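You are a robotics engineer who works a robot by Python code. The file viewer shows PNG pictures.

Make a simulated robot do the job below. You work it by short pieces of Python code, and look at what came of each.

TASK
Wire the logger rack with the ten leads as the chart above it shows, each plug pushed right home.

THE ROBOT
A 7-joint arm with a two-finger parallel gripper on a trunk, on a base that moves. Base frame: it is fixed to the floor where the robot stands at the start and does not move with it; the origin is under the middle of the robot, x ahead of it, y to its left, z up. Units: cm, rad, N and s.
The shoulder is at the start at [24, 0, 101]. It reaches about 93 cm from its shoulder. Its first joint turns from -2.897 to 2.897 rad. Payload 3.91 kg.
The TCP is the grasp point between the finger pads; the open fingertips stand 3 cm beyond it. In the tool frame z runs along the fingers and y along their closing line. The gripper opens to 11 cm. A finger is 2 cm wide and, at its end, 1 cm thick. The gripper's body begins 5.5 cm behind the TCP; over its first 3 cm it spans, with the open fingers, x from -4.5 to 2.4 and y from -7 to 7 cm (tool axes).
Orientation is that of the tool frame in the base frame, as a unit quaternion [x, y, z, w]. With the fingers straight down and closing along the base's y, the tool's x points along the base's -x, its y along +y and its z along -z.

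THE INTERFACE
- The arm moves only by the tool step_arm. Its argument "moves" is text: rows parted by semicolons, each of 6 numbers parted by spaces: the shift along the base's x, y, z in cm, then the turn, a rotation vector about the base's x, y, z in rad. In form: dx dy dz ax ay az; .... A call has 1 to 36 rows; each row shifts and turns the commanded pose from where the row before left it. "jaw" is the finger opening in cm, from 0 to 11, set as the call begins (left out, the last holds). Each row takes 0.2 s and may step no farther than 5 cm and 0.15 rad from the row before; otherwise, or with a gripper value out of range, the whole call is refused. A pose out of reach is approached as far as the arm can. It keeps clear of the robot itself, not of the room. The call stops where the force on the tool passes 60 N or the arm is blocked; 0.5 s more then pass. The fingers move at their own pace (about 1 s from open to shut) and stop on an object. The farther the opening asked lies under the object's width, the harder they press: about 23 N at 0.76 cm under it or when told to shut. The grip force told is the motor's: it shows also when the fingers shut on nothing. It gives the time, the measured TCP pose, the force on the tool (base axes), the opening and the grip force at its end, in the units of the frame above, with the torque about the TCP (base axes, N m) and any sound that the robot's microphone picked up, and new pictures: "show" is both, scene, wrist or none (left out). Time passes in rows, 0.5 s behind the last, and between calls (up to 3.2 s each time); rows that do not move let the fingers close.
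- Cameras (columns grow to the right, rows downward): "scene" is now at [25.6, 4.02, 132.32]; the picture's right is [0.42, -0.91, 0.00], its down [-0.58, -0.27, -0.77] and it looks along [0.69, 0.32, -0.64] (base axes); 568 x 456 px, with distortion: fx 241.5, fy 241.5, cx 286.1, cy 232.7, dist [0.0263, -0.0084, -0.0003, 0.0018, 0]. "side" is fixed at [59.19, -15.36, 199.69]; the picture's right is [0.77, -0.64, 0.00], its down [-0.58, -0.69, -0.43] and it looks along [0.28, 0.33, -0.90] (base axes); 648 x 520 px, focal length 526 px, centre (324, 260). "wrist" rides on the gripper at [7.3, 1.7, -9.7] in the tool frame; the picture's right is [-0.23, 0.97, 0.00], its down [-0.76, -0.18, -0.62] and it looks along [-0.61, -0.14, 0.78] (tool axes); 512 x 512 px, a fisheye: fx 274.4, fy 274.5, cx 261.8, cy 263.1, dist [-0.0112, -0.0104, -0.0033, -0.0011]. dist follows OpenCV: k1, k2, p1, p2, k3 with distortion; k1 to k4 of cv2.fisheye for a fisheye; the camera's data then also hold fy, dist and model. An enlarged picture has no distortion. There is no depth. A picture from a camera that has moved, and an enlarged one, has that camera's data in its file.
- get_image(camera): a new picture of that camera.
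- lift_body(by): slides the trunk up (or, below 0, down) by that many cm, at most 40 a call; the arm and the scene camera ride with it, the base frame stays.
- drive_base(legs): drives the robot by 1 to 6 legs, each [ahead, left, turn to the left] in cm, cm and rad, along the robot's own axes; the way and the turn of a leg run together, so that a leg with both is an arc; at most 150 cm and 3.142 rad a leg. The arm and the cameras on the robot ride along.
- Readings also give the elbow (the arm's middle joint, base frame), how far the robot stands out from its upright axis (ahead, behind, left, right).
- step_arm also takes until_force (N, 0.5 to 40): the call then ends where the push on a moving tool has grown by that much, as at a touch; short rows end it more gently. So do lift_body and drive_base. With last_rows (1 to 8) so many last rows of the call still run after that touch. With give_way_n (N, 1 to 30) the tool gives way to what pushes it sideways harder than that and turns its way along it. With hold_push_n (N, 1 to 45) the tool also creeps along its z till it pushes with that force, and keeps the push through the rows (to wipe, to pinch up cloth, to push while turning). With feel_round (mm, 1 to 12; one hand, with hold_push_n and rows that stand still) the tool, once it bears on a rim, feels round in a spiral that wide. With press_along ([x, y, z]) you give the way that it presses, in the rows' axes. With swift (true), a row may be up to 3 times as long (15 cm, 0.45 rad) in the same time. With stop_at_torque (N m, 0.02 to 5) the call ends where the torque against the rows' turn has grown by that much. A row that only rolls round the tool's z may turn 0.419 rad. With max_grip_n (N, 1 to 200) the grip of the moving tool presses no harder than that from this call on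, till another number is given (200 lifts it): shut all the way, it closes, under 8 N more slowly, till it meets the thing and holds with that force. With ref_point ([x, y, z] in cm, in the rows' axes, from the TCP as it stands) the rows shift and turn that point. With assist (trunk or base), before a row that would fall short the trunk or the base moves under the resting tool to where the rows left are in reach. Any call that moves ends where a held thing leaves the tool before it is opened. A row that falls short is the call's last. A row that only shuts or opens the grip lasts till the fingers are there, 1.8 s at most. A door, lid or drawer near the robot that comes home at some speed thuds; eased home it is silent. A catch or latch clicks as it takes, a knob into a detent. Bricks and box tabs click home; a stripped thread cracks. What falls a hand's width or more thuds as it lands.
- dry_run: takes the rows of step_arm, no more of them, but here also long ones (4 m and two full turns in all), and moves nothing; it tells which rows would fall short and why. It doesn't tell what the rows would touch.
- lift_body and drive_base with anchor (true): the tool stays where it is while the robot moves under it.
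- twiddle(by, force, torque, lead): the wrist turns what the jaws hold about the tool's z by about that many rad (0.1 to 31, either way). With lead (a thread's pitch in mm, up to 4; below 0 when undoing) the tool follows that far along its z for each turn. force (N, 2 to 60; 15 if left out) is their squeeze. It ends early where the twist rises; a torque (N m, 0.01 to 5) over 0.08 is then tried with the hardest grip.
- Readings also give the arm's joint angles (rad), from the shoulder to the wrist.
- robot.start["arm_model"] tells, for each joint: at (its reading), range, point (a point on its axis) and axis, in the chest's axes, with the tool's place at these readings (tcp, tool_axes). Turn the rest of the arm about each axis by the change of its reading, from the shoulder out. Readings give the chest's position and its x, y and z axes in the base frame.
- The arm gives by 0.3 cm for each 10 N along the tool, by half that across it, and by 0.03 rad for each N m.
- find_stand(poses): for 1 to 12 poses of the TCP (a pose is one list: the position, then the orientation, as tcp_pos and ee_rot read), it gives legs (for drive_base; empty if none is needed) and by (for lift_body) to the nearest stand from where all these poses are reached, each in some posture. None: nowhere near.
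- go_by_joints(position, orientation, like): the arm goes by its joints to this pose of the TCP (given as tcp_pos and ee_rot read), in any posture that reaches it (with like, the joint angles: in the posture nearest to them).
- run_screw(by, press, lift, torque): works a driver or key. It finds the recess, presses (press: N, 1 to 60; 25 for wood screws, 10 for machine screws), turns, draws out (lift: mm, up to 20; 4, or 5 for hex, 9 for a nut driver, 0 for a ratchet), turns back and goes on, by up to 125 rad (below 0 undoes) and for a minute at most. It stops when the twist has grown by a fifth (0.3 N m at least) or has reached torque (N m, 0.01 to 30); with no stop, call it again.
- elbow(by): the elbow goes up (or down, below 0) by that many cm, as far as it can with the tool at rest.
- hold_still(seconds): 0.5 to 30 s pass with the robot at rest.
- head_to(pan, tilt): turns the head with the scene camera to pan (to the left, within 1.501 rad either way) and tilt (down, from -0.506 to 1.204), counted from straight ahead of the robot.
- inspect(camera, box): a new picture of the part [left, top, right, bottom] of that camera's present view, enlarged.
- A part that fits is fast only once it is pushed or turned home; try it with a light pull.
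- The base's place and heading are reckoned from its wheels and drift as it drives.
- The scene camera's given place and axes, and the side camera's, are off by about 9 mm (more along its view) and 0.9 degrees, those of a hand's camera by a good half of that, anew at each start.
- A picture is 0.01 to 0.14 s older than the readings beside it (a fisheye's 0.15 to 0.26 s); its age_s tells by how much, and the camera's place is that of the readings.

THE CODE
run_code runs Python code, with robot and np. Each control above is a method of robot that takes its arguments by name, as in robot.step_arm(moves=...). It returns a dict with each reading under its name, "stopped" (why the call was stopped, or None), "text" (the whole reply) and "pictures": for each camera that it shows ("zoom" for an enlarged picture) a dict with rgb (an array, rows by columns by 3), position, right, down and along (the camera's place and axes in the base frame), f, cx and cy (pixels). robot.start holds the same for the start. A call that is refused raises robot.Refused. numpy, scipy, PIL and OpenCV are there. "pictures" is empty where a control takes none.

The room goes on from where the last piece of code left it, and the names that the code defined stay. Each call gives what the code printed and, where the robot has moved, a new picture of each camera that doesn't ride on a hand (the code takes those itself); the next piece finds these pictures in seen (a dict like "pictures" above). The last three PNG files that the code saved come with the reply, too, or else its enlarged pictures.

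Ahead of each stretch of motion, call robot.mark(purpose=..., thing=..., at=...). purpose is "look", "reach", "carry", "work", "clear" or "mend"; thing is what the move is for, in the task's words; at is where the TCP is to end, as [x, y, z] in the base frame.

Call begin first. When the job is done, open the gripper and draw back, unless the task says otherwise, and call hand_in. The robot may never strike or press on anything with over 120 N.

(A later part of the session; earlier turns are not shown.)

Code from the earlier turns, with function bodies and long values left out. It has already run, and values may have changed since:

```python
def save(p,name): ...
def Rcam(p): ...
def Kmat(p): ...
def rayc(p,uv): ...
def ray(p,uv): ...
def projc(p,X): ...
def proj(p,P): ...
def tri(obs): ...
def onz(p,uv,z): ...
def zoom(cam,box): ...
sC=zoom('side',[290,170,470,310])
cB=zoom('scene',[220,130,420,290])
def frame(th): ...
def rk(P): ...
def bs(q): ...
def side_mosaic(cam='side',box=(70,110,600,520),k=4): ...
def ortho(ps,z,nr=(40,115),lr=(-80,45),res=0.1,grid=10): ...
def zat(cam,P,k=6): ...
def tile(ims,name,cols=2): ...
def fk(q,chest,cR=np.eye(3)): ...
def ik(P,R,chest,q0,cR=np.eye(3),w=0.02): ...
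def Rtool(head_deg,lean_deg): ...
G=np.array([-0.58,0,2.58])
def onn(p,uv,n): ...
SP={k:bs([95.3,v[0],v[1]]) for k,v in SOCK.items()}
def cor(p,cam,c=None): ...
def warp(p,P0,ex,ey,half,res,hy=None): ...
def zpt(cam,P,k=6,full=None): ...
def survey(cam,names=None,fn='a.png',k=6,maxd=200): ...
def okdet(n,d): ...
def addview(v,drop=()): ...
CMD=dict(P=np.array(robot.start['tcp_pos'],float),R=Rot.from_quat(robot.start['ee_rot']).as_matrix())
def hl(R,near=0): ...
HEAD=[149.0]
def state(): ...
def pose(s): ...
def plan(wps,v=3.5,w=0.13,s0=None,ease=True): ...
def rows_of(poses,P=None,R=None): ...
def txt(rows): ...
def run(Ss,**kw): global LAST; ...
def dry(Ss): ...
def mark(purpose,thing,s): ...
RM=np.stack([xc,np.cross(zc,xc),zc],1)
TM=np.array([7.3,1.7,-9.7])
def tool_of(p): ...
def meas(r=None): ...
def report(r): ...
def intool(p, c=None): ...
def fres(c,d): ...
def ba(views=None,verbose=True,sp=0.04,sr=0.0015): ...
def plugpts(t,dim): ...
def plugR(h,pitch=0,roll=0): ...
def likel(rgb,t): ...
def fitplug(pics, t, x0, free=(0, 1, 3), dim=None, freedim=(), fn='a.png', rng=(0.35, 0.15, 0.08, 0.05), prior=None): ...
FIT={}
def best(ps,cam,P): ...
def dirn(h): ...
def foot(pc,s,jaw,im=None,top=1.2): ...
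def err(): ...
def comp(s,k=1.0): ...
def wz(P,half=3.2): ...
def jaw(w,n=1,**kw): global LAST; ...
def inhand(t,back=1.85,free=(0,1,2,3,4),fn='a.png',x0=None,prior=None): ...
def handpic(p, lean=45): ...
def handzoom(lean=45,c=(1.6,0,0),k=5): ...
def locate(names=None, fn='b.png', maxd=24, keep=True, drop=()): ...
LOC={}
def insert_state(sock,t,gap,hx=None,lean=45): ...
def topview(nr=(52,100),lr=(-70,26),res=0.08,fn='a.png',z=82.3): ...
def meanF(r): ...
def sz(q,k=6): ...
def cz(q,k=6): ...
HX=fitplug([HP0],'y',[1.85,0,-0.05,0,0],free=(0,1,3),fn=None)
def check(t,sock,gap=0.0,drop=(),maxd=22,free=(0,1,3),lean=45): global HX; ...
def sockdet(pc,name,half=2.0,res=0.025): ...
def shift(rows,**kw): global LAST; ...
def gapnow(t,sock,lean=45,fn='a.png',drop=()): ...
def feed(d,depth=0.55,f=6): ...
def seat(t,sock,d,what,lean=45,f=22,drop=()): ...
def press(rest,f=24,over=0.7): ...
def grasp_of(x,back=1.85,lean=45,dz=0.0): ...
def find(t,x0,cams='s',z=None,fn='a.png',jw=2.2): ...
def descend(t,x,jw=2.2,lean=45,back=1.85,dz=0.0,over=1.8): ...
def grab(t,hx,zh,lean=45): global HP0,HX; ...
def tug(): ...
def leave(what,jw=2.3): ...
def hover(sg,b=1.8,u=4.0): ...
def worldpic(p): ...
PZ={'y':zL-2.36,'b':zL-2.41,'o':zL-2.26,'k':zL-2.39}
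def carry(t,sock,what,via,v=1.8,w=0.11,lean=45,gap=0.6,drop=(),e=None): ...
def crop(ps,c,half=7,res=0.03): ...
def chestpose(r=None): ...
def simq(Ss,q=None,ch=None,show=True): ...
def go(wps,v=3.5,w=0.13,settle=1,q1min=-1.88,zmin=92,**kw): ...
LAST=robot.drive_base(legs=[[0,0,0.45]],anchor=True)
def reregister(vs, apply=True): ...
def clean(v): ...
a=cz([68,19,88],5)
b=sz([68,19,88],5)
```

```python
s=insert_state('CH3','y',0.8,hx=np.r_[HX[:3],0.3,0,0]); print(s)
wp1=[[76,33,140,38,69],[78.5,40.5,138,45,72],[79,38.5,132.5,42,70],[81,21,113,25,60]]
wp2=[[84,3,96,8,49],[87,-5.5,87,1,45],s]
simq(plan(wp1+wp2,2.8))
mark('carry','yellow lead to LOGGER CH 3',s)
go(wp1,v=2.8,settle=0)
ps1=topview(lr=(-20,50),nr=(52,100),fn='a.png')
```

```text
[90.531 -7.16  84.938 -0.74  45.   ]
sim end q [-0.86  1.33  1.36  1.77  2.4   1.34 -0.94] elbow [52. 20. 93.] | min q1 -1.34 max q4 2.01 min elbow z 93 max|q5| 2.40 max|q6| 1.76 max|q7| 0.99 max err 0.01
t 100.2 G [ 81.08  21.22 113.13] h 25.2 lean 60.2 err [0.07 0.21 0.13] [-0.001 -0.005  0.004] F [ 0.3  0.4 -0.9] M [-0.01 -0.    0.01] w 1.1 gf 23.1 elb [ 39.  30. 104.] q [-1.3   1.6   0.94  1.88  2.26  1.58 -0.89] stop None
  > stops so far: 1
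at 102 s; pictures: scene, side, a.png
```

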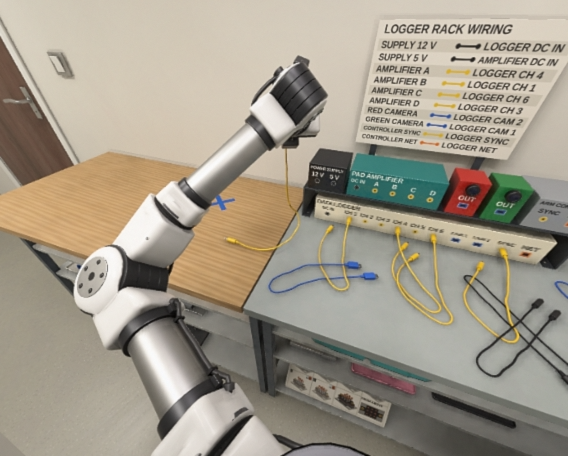

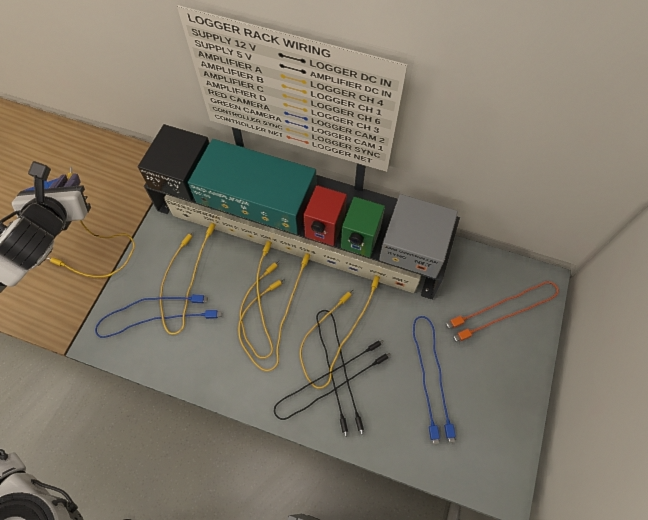

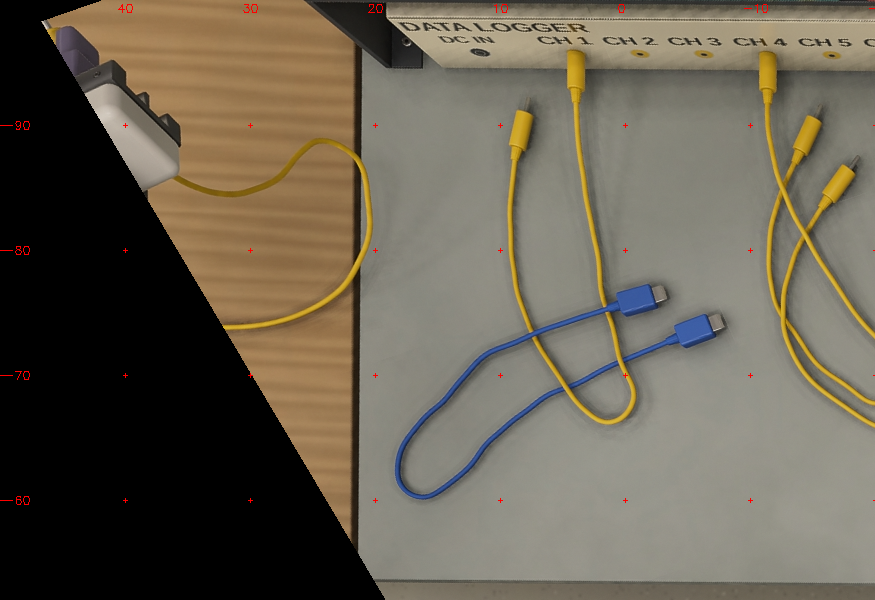

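```python
go([[84.5,3,96,8,49],[87.5,-5.6,87,1,45],s],v=2.8,settle=2,zmin=90)
d=check('y','CH3')
```

```text
t 106.0 G [90.54 -7.09 85.04] h -0.4 lean 45.0 err [0.01 0.06 0.1 ] [0.003 0.001 0.005] F [-0.5  0.3 -0.9] M [0.03 0.02 0.  ] w 1.1 gf 22.7 elb [52. 20. 94.] q [-0.86  1.33  1.36  1.77  2.4   1.35 -0.94] stop None
  > mean force: [-0.04, 0.44, -0.27]
  > stops so far: 1
plug [ 1.76 -0.02 -0.07] h -0.4 pitch 0.0 roll 0.0 dim [1.32 2.8  1.32] n [50] med 0.005
located [90.72 -7.   84.99 -0.49 44.96] shift [ 0.17  0.09 -0.05] {'CH2': 0.005, 'CH3': 0.004, 'CH5': 0.003}
to go [ 0.64 -0.12 -0.05  0.5   0.04]
at 106 s; pictures: scene, side, a.png, b.png
```

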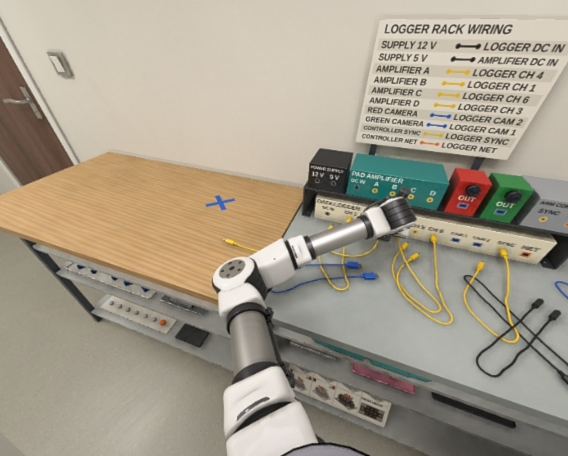

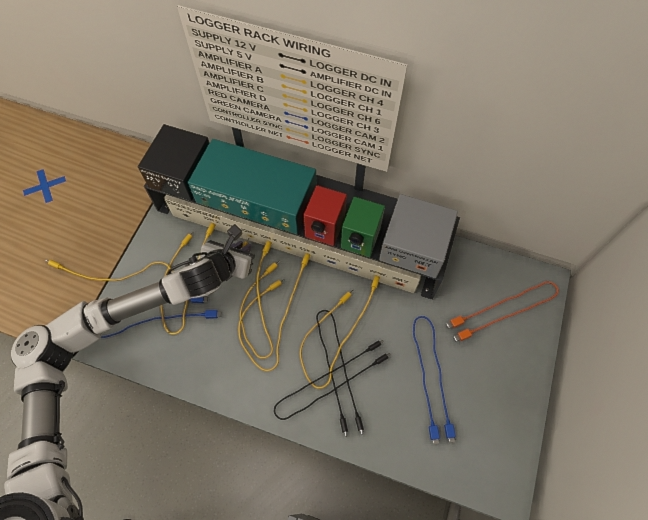

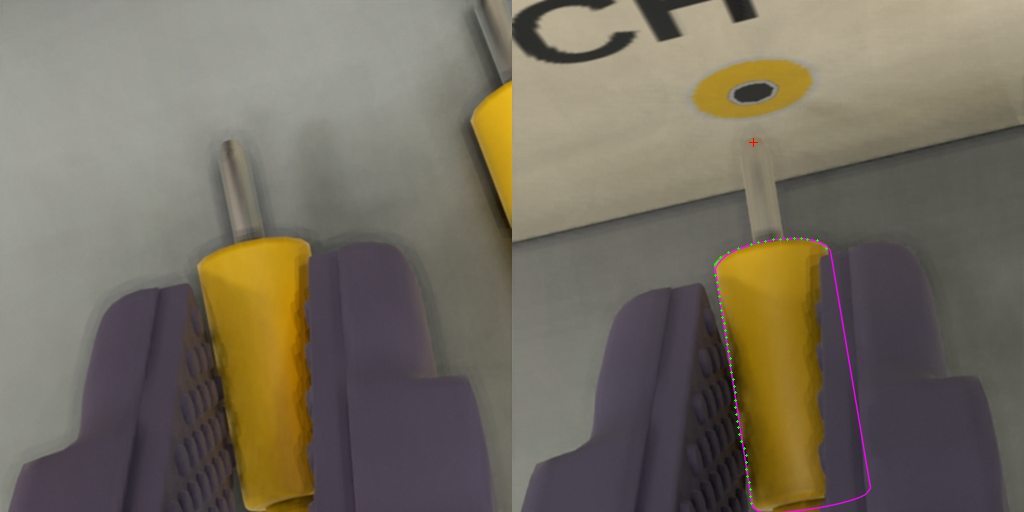

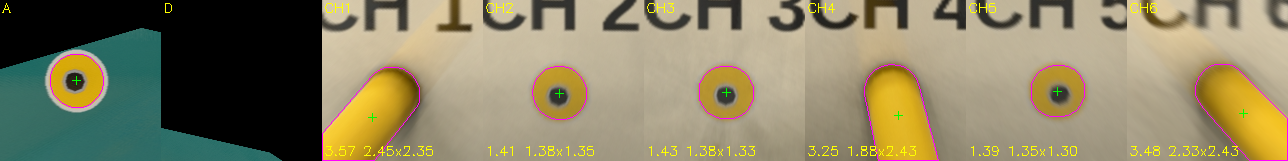

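```python
def report(r):
    P,R=meas(); h,a=hl(R,HEAD[0]); F=rk(np.array(r['contact_force']))
    print('t %.1f'%r['t'],'G',rk(P+R@G).round(2),'h %.1f lean %.1f'%(h,a),'err',rk(P-CMD['P']).round(2),'F',F.round(1),'M',rk(np.array(r['moment'])).round(2),'w',r['width'],'elb',rk(np.array(r['elbow'])).round(0),'q',np.array(r['joint angles']).round(2),('STOP '+r['stopped']) if r['stopped'] else '')
    for ln in r['text'].split('\n'):
        if not any(ln.startswith(k) for k in ('t:','tcp_pos','ee_rot','contact_force','moment','width','grasp_force','joint angles','elbow','trunk','robot x','stands out','chest','head pan','joints allow','stops so far: 1','mean force','stopped in')): print('  >',ln)
d[1]+=0.03
ok=seat('y','CH3',d,'yellow plug into LOGGER CH 3'); print(ok)
ps1=topview(lr=(-50,42),fn='b.png')
```

```text
t 107.9 G [91.71 -7.15 84.81] h -0.5 lean 44.4 err [ 0.    0.08 -0.07] F [-3.4  0.6 -2.7] M [-0.03  0.15  0.  ] w 1.1 elb [52. 19. 94.] q [-0.83  1.34  1.36  1.72  2.39  1.33 -0.92] 
t 109.7 G [92.72 -7.16 84.99] h -0.4 lean 43.6 err [-0.49  0.07  0.13] F [-20.5   1.8  -2.6] M [0.03 0.61 0.09] w 1.11 elb [53. 19. 94.] q [-0.81  1.35  1.35  1.67  2.37  1.32 -0.9 ] 
  > heard: snap
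t 111.3 G [92.6  -7.39 84.92] h -0.7 lean 45.1 err [ 0.3  -0.14  0.03] F [ 7.7 -3.5 -1.6] M [-0.06 -0.02 -0.12] w 1.2 elb [52. 19. 94.] q [-0.82  1.34  1.35  1.69  2.4   1.31 -0.91] 
pull [ 7.398 -3.162 -2.03 ]
plug [ 1.83  0.01 -0.07] h 0.4 pitch 0.0 roll 0.0 dim [1.32 2.8  1.32] n [52] med 0.006
located [92.75 -7.14 84.86 -0.72 45.07] shift [ 0.15  0.25 -0.06] {'CH2': 0.003, 'CH5': 0.004}
gap -0.07 plug off socket l,z: 0.02 -0.07
True
at 111 s; pictures: scene, side, a.png, b.png
```

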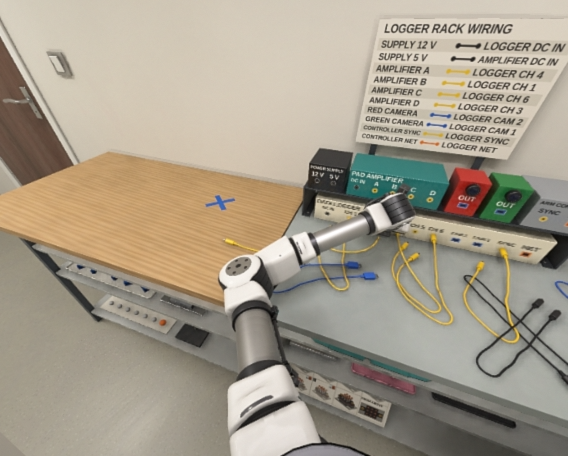

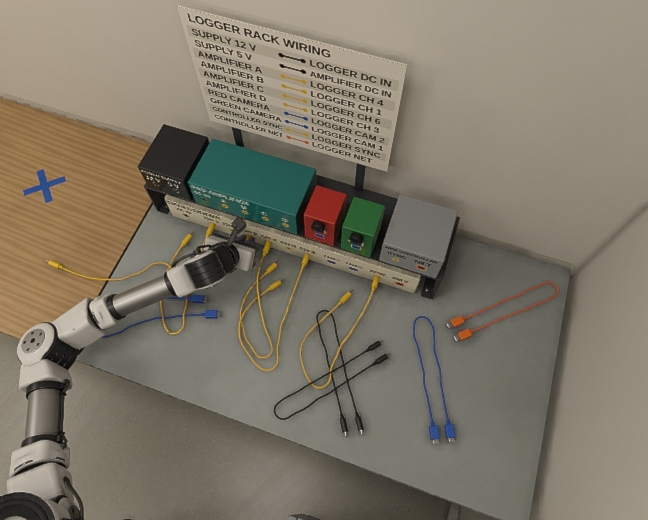

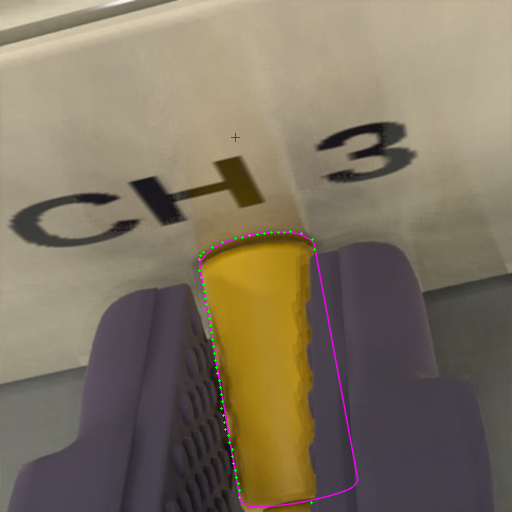

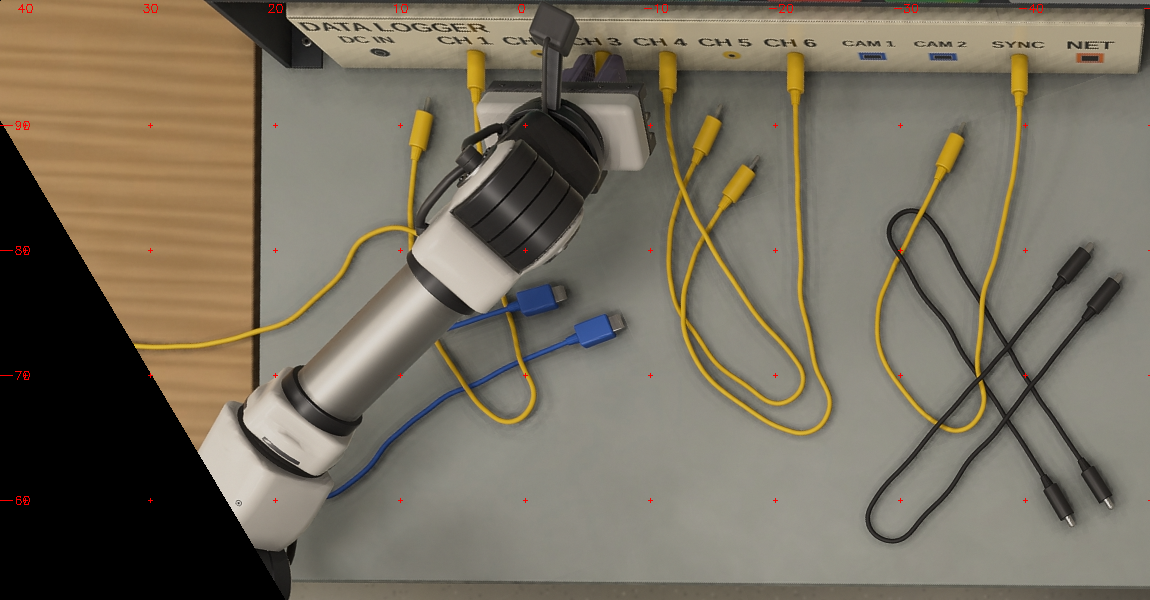

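```python
def tug():
    F=(meanF(LAST) if 'mean force' in LAST['text'] else rk(np.array(LAST['contact_force'])))[0]; a=-F*0.036+0.14
    n=max(2,int(np.ceil(a/0.3))); r=shift([[-a/n,0,0]]*n+[[0,0,0]]*3); print('pull',meanF(r)); return r
x3b=find('y',[90.3,-15.4,PZ['y'],-22],'s',fn='b.png')
w=leave('yellow plug in LOGGER CH 3'); sg=grasp_of(x3b); mark('reach','free plug of the CH 4 lead',sg)
go([w,[87.5,-10.5,88.6,-12,45],hover(sg,1.2,4.6)],v=2.8,settle=0,zmin=90)
LAST=robot.elbow(by=14); report(LAST)
x3b=find('y',x3b[:4],'w',fn='a.png'); locate(fn=None)
```

```text
plug [ 90.37 -15.24  82.53] h -24.4 pitch 0.0 roll 0.0 dim [1.32 2.8  1.32] n [92] med 0.003
t 112.6 G [92.64 -7.05 85.06] h -0.8 lean 44.9 err [0.34 0.2  0.17] F [ 0.4 -0.   0.4] M [-0.    0.01  0.  ] w 2.28 elb [52. 19. 94.] q [-0.82  1.34  1.35  1.69  2.39  1.31 -0.9 ] 
t 114.3 G [ 87.75 -13.69  87.53] h -24.2 lean 45.1 err [0.15 0.27 0.26] F [ 0.7 -0.2 -0.2] M [-0.   -0.02 -0.02] w 2.28 elb [52. 20. 94.] q [-0.86  1.34  1.32  1.83  2.17  1.21 -0.6 ] 
t 115.8 G [ 87.65 -13.88  87.64] h -24.1 lean 45.2 err [0.05 0.08 0.37] F [0.5 0.4 0.9] M [0.03 0.01 0.02] w 2.28 elb [ 51.  21. 108.] q [-0.9   1.76  1.65  1.83  1.97  0.84 -0.83] 
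plug [ 90.27 -15.4   82.53] h -24.6 pitch 0.0 roll 0.0 dim [1.32 2.8  1.32] n [52] med 0.001
located [ 87.82 -13.71  87.44 -24.11  45.13] shift [ 0.17  0.17 -0.2 ] {'B': 0.005, 'C': 0.003, 'D': 0.009, 'CH2': 0.005, 'CH5': 0.003}
at 116 s; pictures: scene, side, b.png, a.png
```

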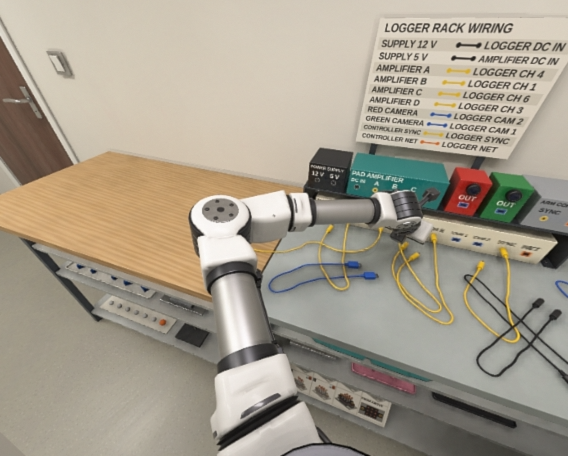

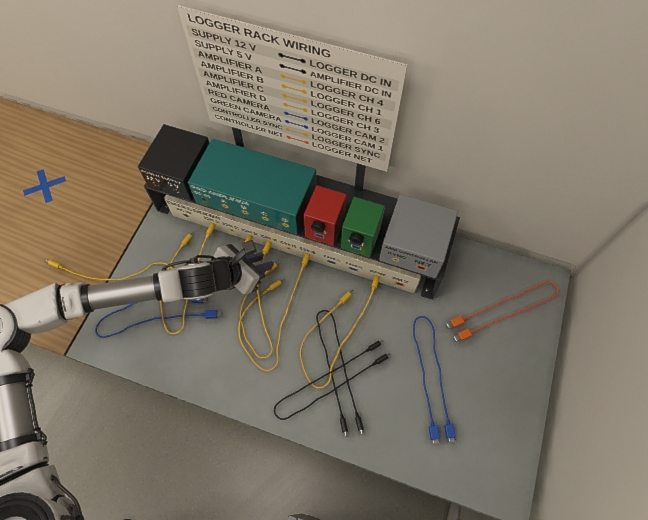

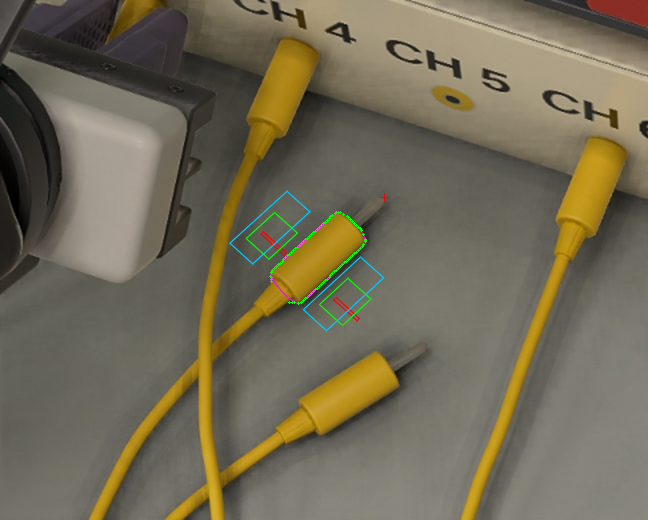

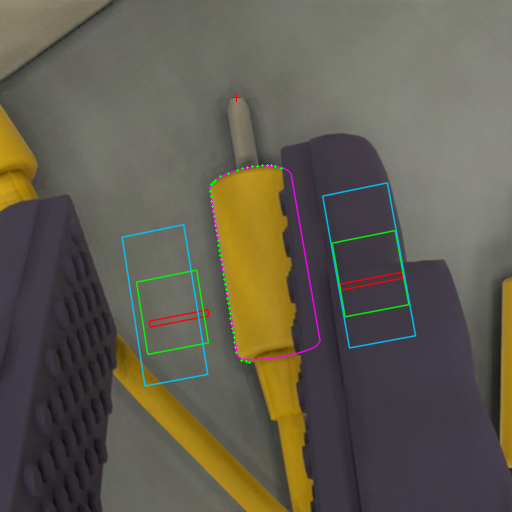

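```python
def descend(t,x,jw=2.2,lean=45,back=1.85,dz=0.0,over=1.8,ez=None,**kw):
    sg=grasp_of(x,back,lean,dz); e=err(); ez=(LOC['s'][2]-state()[2]) if ez is None else ez; s=sg-np.r_[e[:2],0.7*ez,0,0]
    go([s+np.r_[-0.5*dirn(s[3])[:2],over,0,0],s],v=1.8,settle=2,jaw=jw,**kw); print('mean F',meanF(LAST))
    hp=handzoom(lean,k=4.5); return fitplug([hp],t,[back,0,x[2]-sg[2],0,0],free=(0,1,3),fn='a.png',rng=(0.45,0.25,0.12,0.06))
hx=descend('y',x3b,jw=1.95); locate(keep=False,fn=None)
```

```text
t 117.4 G [ 88.66 -14.52  82.76] h -24.2 lean 44.9 err [0.14 0.19 0.22] F [-0.3 -0.7  2.5] M [0.08 0.02 0.  ] w 1.95 elb [ 52.  20. 105.] q [-0.86  1.68  1.71  1.78  2.07  0.81 -0.86] 
mean F [-0.409 -0.758  1.97 ]
plug [ 2.05  0.42 -0.14] h 2.0 pitch 0.0 roll 0.0 dim [1.32 2.8  1.32] n [59] med 0.004
located [ 88.69 -14.42  82.7  -24.15  44.89] shift [ 0.03  0.11 -0.07] {'CH2': 0.001, 'CH5': 0.002, 'CAM1': 0.001}
at 117 s; pictures: scene, side, a.png
```

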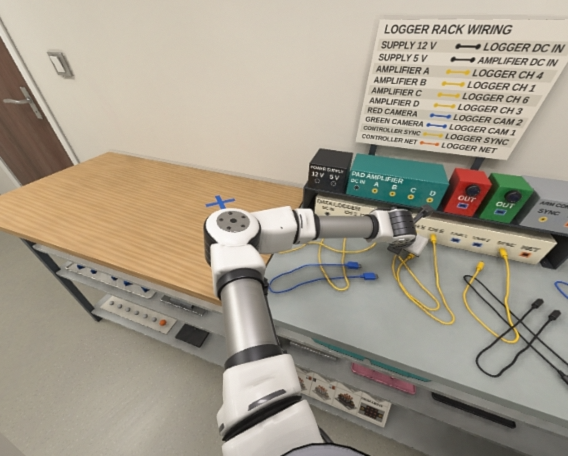

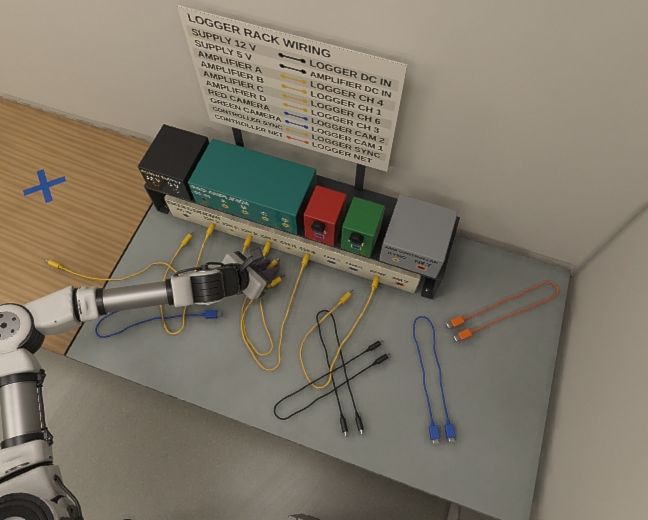

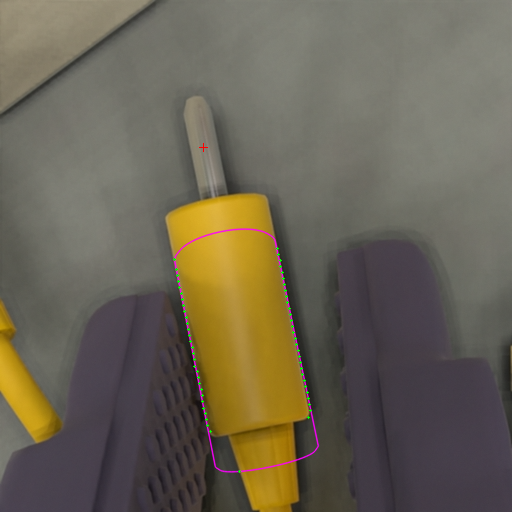

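```python
hp=handzoom(k=4.5); wp=worldpic(hp); sp_=sz([89.5,-14.5,82.6],10)
x=fitplug([hp],'y',[2.4,0.35,0.2,2,10],free=(0,1,2,3,4),fn=None,rng=(0.45,0.25,0.12,0.06)); i0=FIT['ims'][0]
x=fitplug([wp,sp_],'y',[91.0,-15.05,82.9,-22,10],free=(0,1,2,3,4),fn=None,rng=(0.45,0.25,0.12,0.06))
tile([i0]+FIT['ims']+[cz([88,-14,83],6)],'a.png')
```

```text
plug [2.52 0.4  0.08] h 0.6 pitch 8.8 roll 0.0 dim [1.32 2.8  1.32] n [89] med 0.003
plug [ 91.09 -15.07  82.9 ] h -23.3 pitch 7.4 roll 0.0 dim [1.32 2.8  1.32] n [89, 75] med 0.009
at 117 s; pictures: a.png
```

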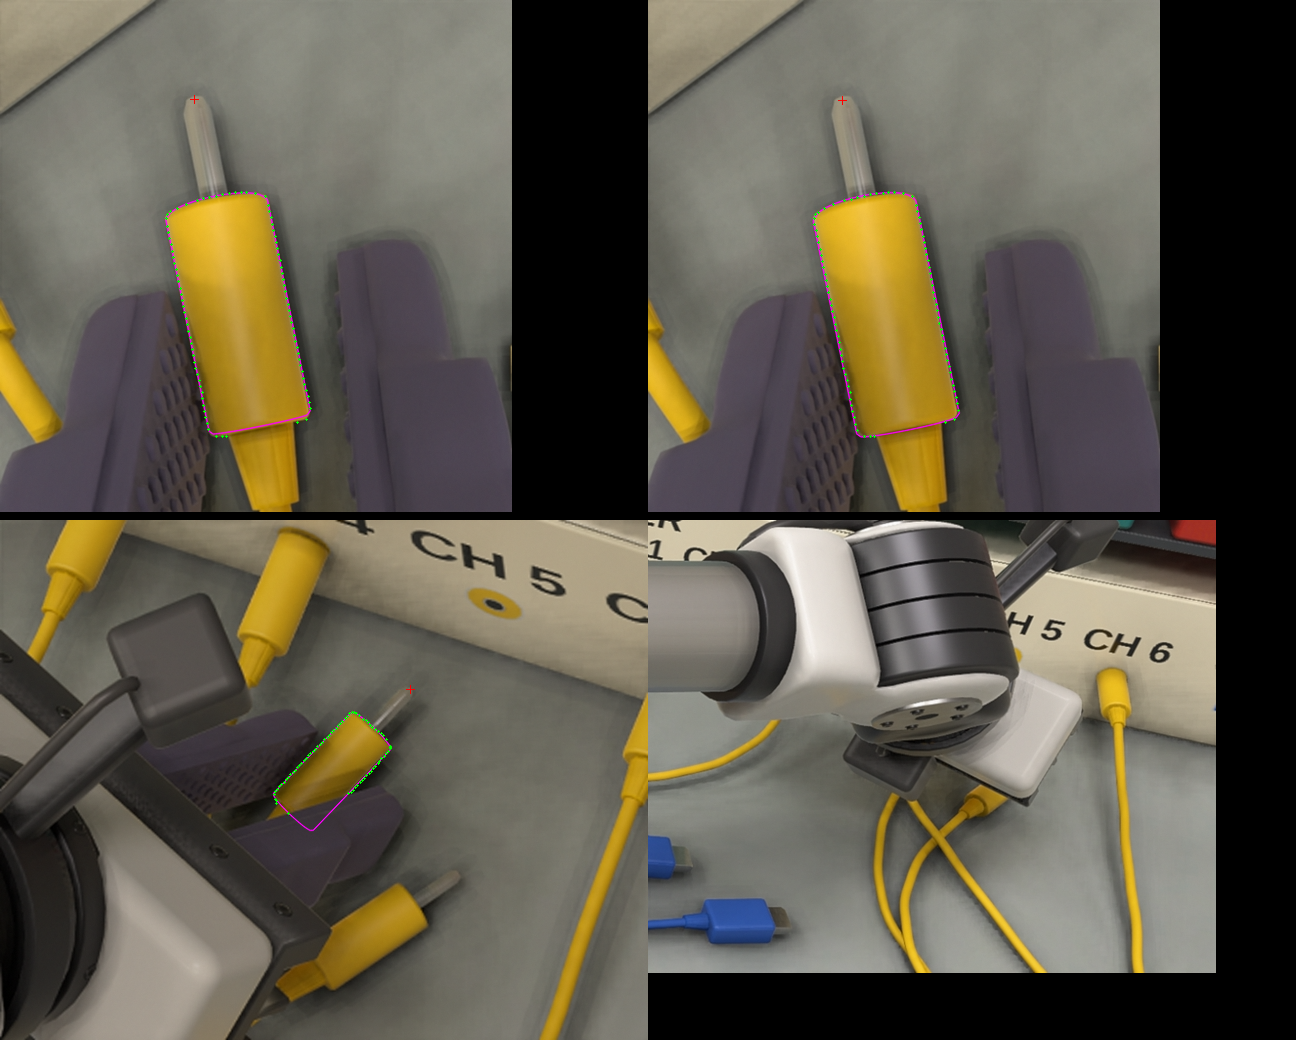

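```python
h=state()[3]; dv=0.55*dirn(h)+0.25*dirn(h+90)
shift([dv*0.5,dv*0.5]); jaw(0); locate(keep=False,fn=None)
HP0=handzoom(); wp=worldpic(HP0); sp_=sz([89.5,-14.5,82.6],10)
x=fitplug([HP0],'y',[2.0,0,0.1,0,8],free=(0,1,2,3,4),fn=None,rng=(0.45,0.25,0.12,0.06)); i0=FIT['ims'][0]
x=fitplug([wp,sp_],'y',[91.1,-15.2,82.9,-23,8],free=(0,1,2,3,4),fn=None,rng=(0.45,0.25,0.12,0.06))
tile([i0,FIT['ims'][1]],'a.png')
```

```text
t 118.2 G [ 89.17 -14.41  82.6 ] h -24.1 lean 44.9 err [0.05 0.3  0.06] F [-3.7 -0.5  0.7] M [ 0.02 -0.    0.05] w 1.95 elb [ 52.  20. 105.] q [-0.85  1.67  1.71  1.77  2.06  0.8  -0.85] 
t 118.9 G [ 89.21 -14.58  82.6 ] h -24.0 lean 44.8 err [0.09 0.13 0.06] F [-0.1 -0.6 -0.6] M [0.02 0.01 0.06] w 1.16 elb [ 52.  20. 105.] q [-0.85  1.67  1.71  1.76  2.06  0.8  -0.85] 
located [ 89.32 -14.39  82.58 -24.08  44.74] shift [ 0.11  0.19 -0.01] {'CH2': 0.001, 'CH5': 0.003, 'CAM1': 0.003, 'CAM2': 0.002}
plug [2.3  0.04 0.15] h 0.2 pitch 8.3 roll 0.0 dim [1.32 2.8  1.32] n [61] med 0.003
plug [ 91.36 -15.28  82.91] h -23.5 pitch 7.2 roll 0.0 dim [1.32 2.8  1.32] n [60, 56] med 0.007
at 119 s; pictures: scene, side, a.png
```

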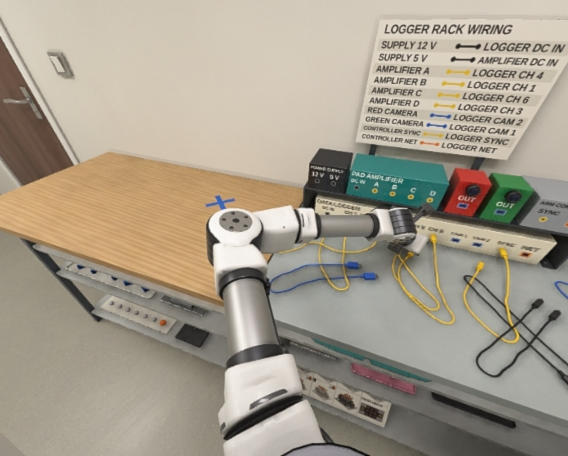

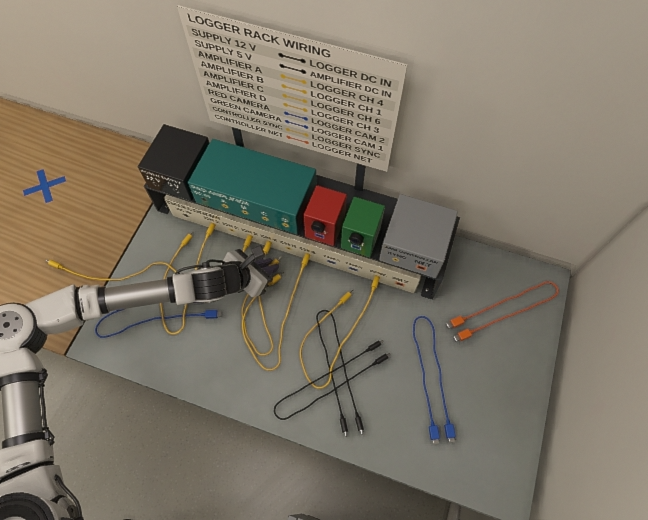

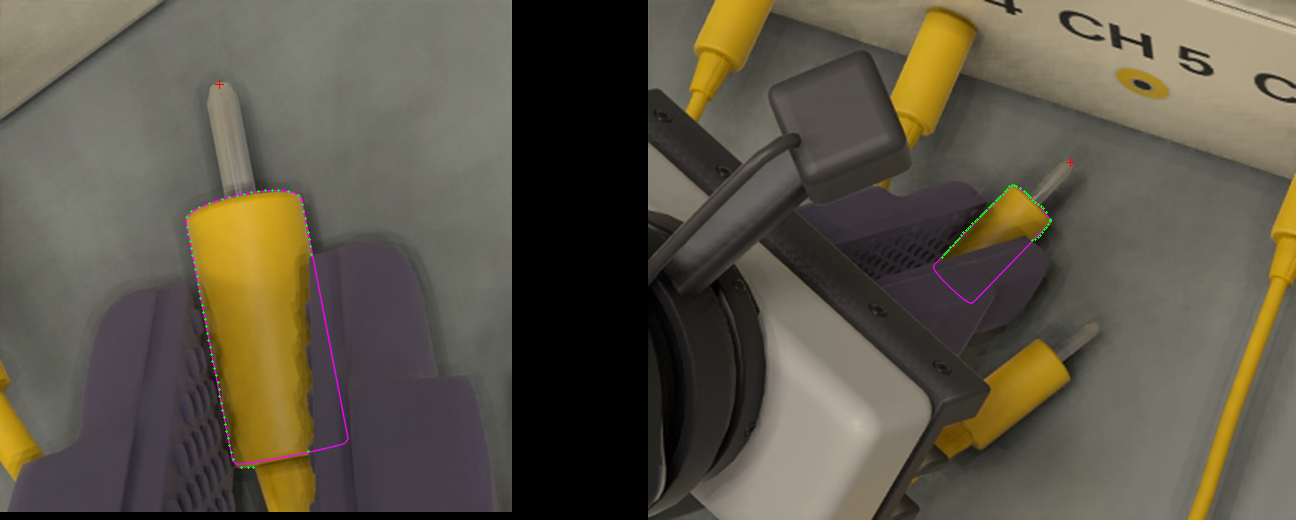

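```python
HX=fitplug([HP0],'y',[2.25,0,0.31,0,7.7],free=(0,1,3),fn=None)
def gapnow(t,sock,lean=45,fn='a.png',drop=()):
    hp=handzoom(lean); hx=fitplug([hp],t,HX[:6],free=(0,1,3),fn=fn); s=locate(keep=False,fn=None,maxd=22,drop=(sock,)+tuple(drop))
    o=rk(bs(s[:3])+LOC['R']@Rtool(0,lean).T@bs(hx[:3])-SP[sock]); print('gap %.2f'%-o[0],'plug off socket l,z: %.2f %.2f'%(o[1],o[2])); return -o[0]
d=carry('y','A','yellow lead from CH 4 to AMPLIFIER A',lambda a,b:[[86.5,-15.5,87.5,-20,44],[83.5,-12.5,94,-12,41],[86,-4.5,96.6,-3,38]],v=2.4)
tile([cz([80,-12,88],2.5),sz([80,-12,86],3)],'c.png')
```

```text
plug [2.23 0.02 0.31] h 0.5 pitch 7.7 roll 0.0 dim [1.32 2.8  1.32] n [60] med 0.004
t 122.0 G [90.41 -2.43 96.41] h -0.9 lean 37.6 err [0.23 0.2  0.1 ] F [ 0.7 -0.4 -0.4] M [-0.    0.04  0.02] w 1.16 elb [ 50.  21. 112.] q [-0.93  1.85  1.48  1.63  1.78  1.19 -0.87] 
plug [2.23 0.01 0.31] h 0.5 pitch 7.7 roll 0.0 dim [1.32 2.8  1.32] n [59] med 0.007
located [90.52 -2.4  96.35 -0.9  37.55] shift [ 0.11  0.03 -0.07] {'5V': 0.003, 'ADC': 0.007, 'A': 0.002, 'B': 0.006}
to go [ 0.39  0.   -0.01 -0.02 -0.25]
at 122 s; pictures: scene, side, a.png, b.png, c.png
```

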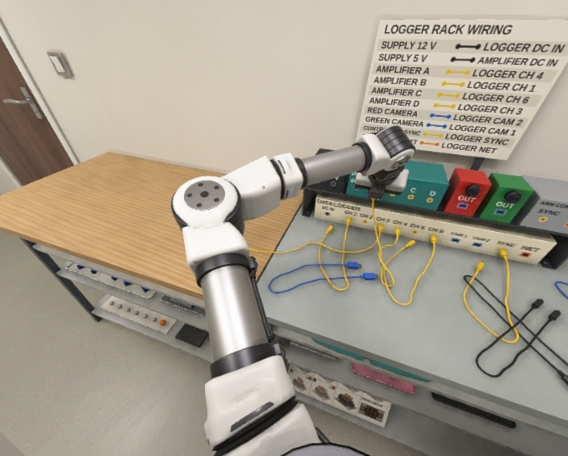

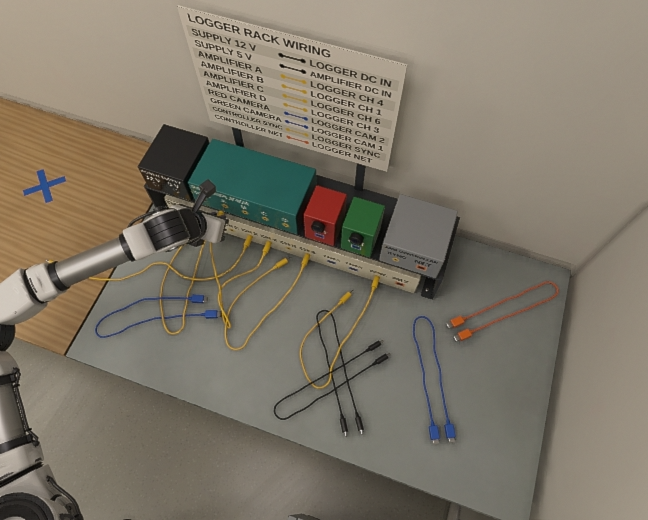

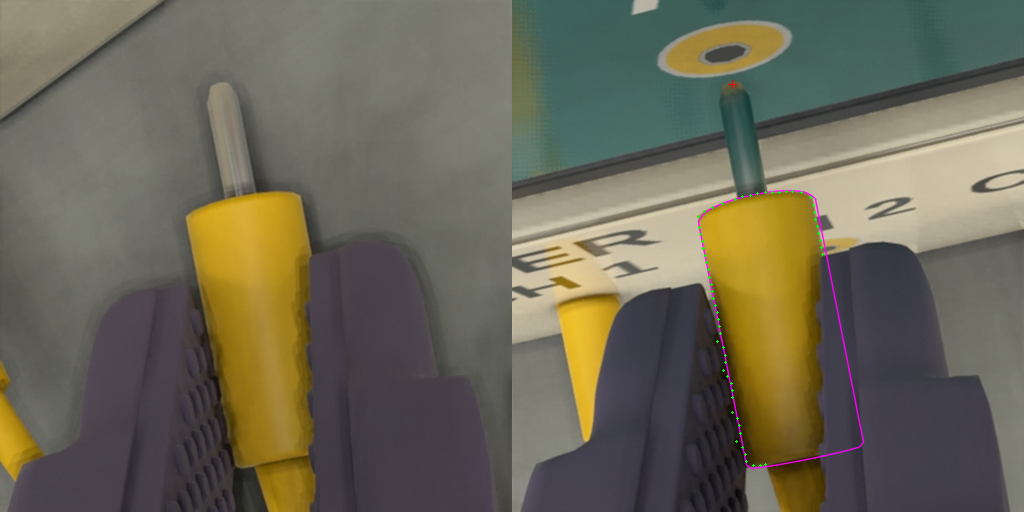

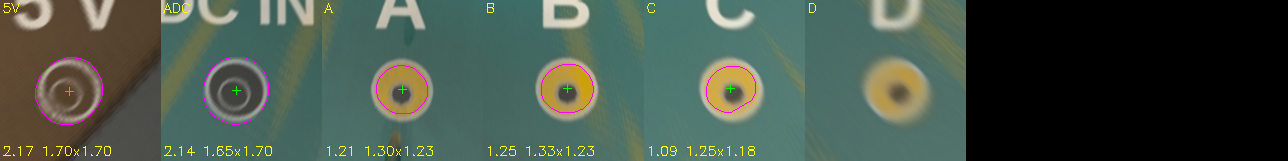

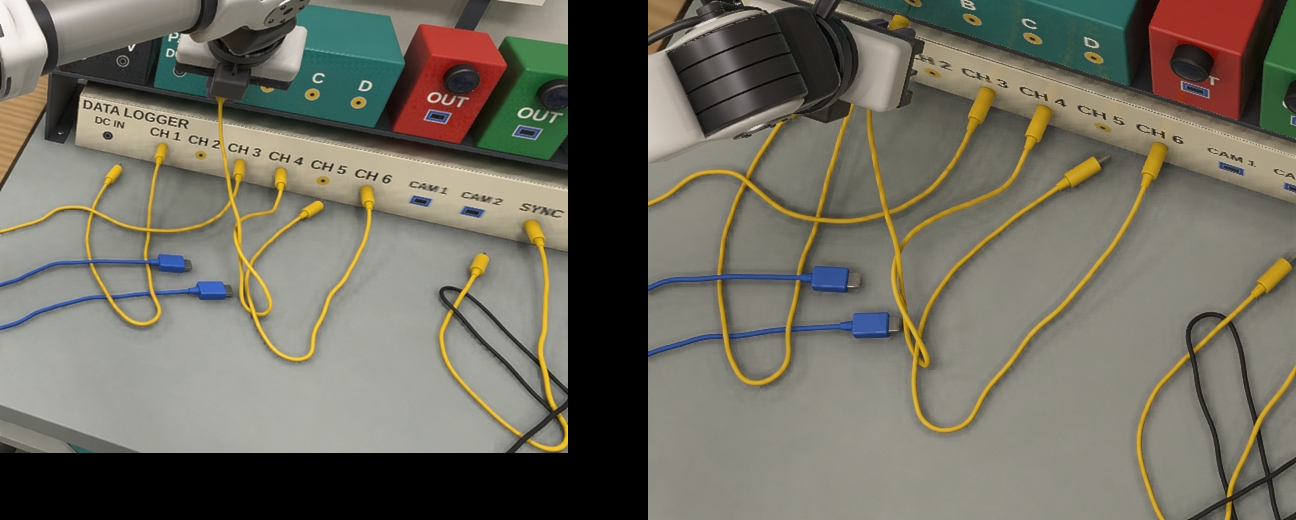

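```python
ok=seat('y','A',d,'yellow plug into AMPLIFIER A'); print(ok)
ps1=topview(lr=(-50,42),fn='b.png')
```

```text
t 123.7 G [91.19 -2.36 96.32] h -0.8 lean 37.3 err [0.09 0.27 0.01] F [-1.8  0.5 -0.8] M [-0.02  0.1   0.05] w 1.15 elb [ 50.  21. 111.] q [-0.91  1.84  1.49  1.59  1.77  1.19 -0.85] 
t 125.6 G [92.18 -2.36 96.35] h -0.8 lean 36.4 err [-0.44  0.26  0.06] F [-18.1   1.8  -1. ] M [0.   0.45 0.08] w 1.16 elb [ 51.  20. 111.] q [-0.88  1.84  1.5   1.53  1.76  1.2  -0.82] 
  > heard: snap
t 127.1 G [92.09 -2.48 96.36] h -0.8 lean 37.6 err [0.21 0.16 0.05] F [ 5.8 -1.8 -0.9] M [-0.05 -0.08 -0.02] w 1.16 elb [ 51.  21. 112.] q [-0.89  1.84  1.49  1.56  1.78  1.18 -0.84] 
pull [ 3.628 -1.282 -1.39 ]
plug [2.26 0.01 0.31] h 0.5 pitch 7.7 roll 0.0 dim [1.32 2.8  1.32] n [53] med 0.007
located [92.09 -2.48 96.36 -0.82 37.63] shift [-0.  0.  0.] {}
gap 0.19 plug off socket l,z: -0.07 0.03
False
at 127 s; pictures: scene, side, a.png, b.png
```

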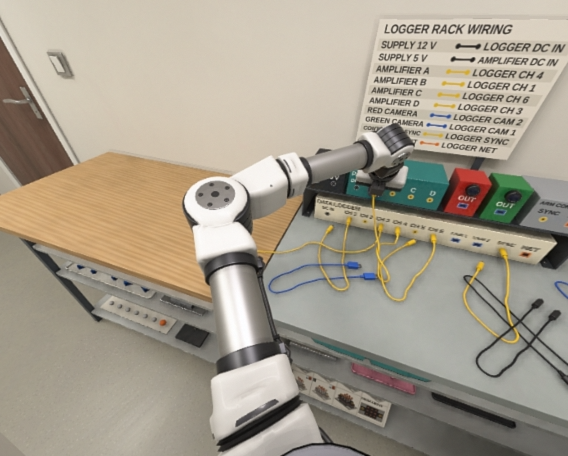

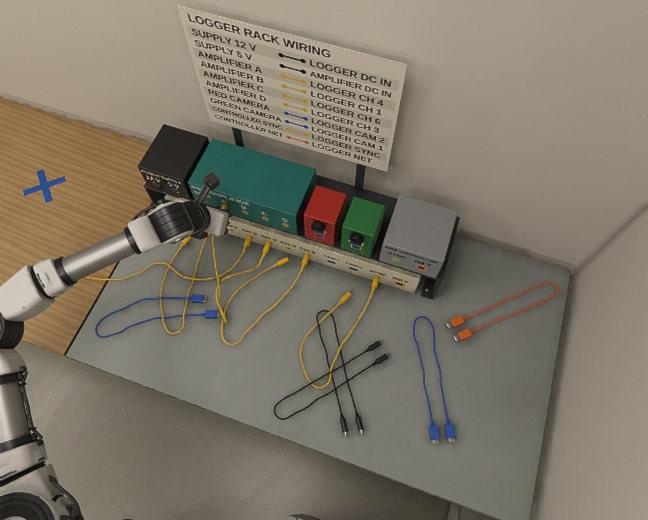

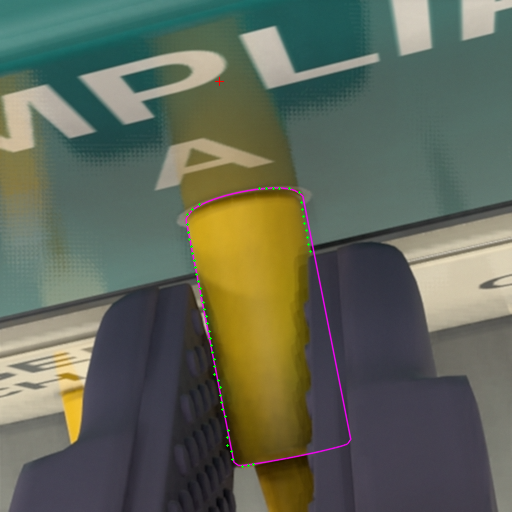

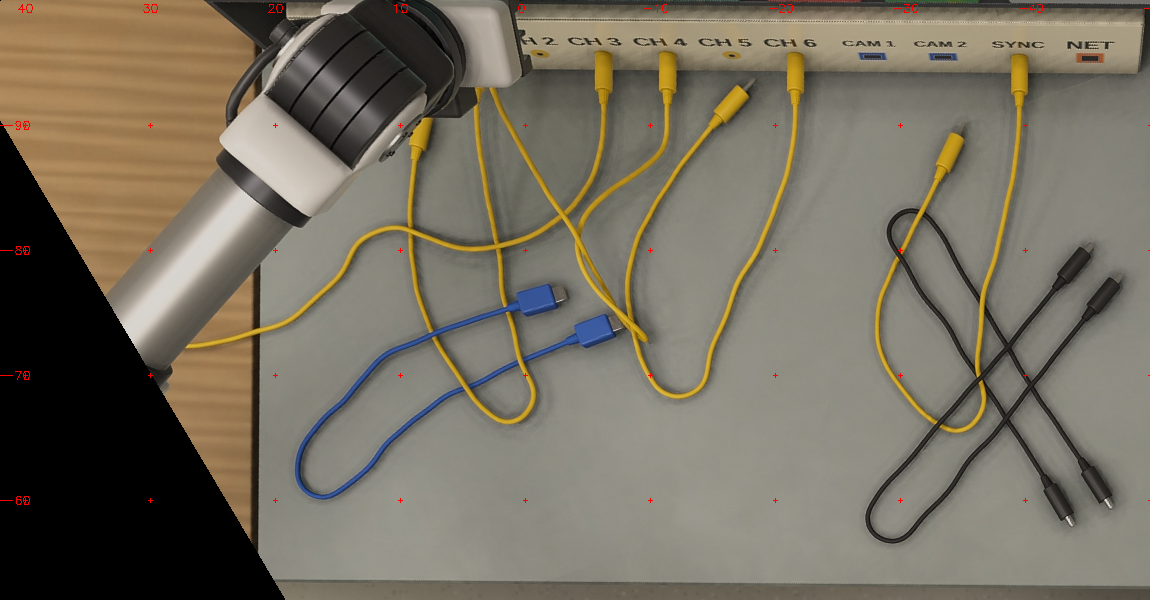

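```python
a=zpt('side',bs([94.3,-52,92.8]),6); b=zpt('scene',bs([94.3,-52,92.8]),6)
print('shelf corner',rk(tri([(cor(sC,'side'),(548,402)),(cor(cB,'scene'),(482,139))])[0]))
x4a=find('y',[92.8,-17.8,PZ['y'],-48],'sc',fn='b.png')
def handbox():
    pts=[[x,y,z] for x in(-2.4,2.4) for y in(-7,7) for z in(-5.5,-11)]+[[x,y,z] for x in(-4.5,-2.4) for y in(-2.5,2.5) for z in(-7,-11)]+[[x,y,3] for x in(-1,1) for y in(-2.1,2.1)]
    pts+=[list(TM+RM@np.array([a,b,c])) for a in(-1.4,1.4) for b in(-1.4,1.4) for c in(0.4,-2.7)]
    return np.array(pts,float)
def clearance(s):
    P,R=pose(s); q=rk(P+handbox()@R.T); i=np.argsort(-q[:,0])[:3]; print('h %.0f lean %.0f nearest'%(s[3],s[4]),q[i].round(1).tolist(),'lowest body z %.1f'%np.delete(q,range(16,20),0)[:,2].min()); return q
for h in(-48,-43,-38):
    s=grasp_of(x4a,back=1.95); s[3]=h; clearance(s)
tile([sz([82,-9,86],5),cz([82,-9,86],4)],'a.png')
```

```text
shelf corner [ 94.437 -53.378  93.661]
plug [ 92.63 -17.53  82.53] h -42.1 pitch 0.0 roll 0.0 dim [1.32 2.8  1.32] n [92, 91] med 0.020
h -48 lean 45 nearest [[94.0, -8.9, 90.5], [93.7, -15.9, 83.5], [92.7, -14.8, 82.1]] lowest body z 86.7
h -43 lean 45 nearest [[93.7, -15.6, 83.5], [93.3, -8.6, 90.5], [92.6, -14.7, 82.1]] lowest body z 86.7
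h -38 lean 45 nearest [[93.6, -15.4, 83.5], [92.7, -8.5, 90.5], [92.5, -14.6, 82.1]] lowest body z 86.7
at 127 s; pictures: b.png, a.png
```

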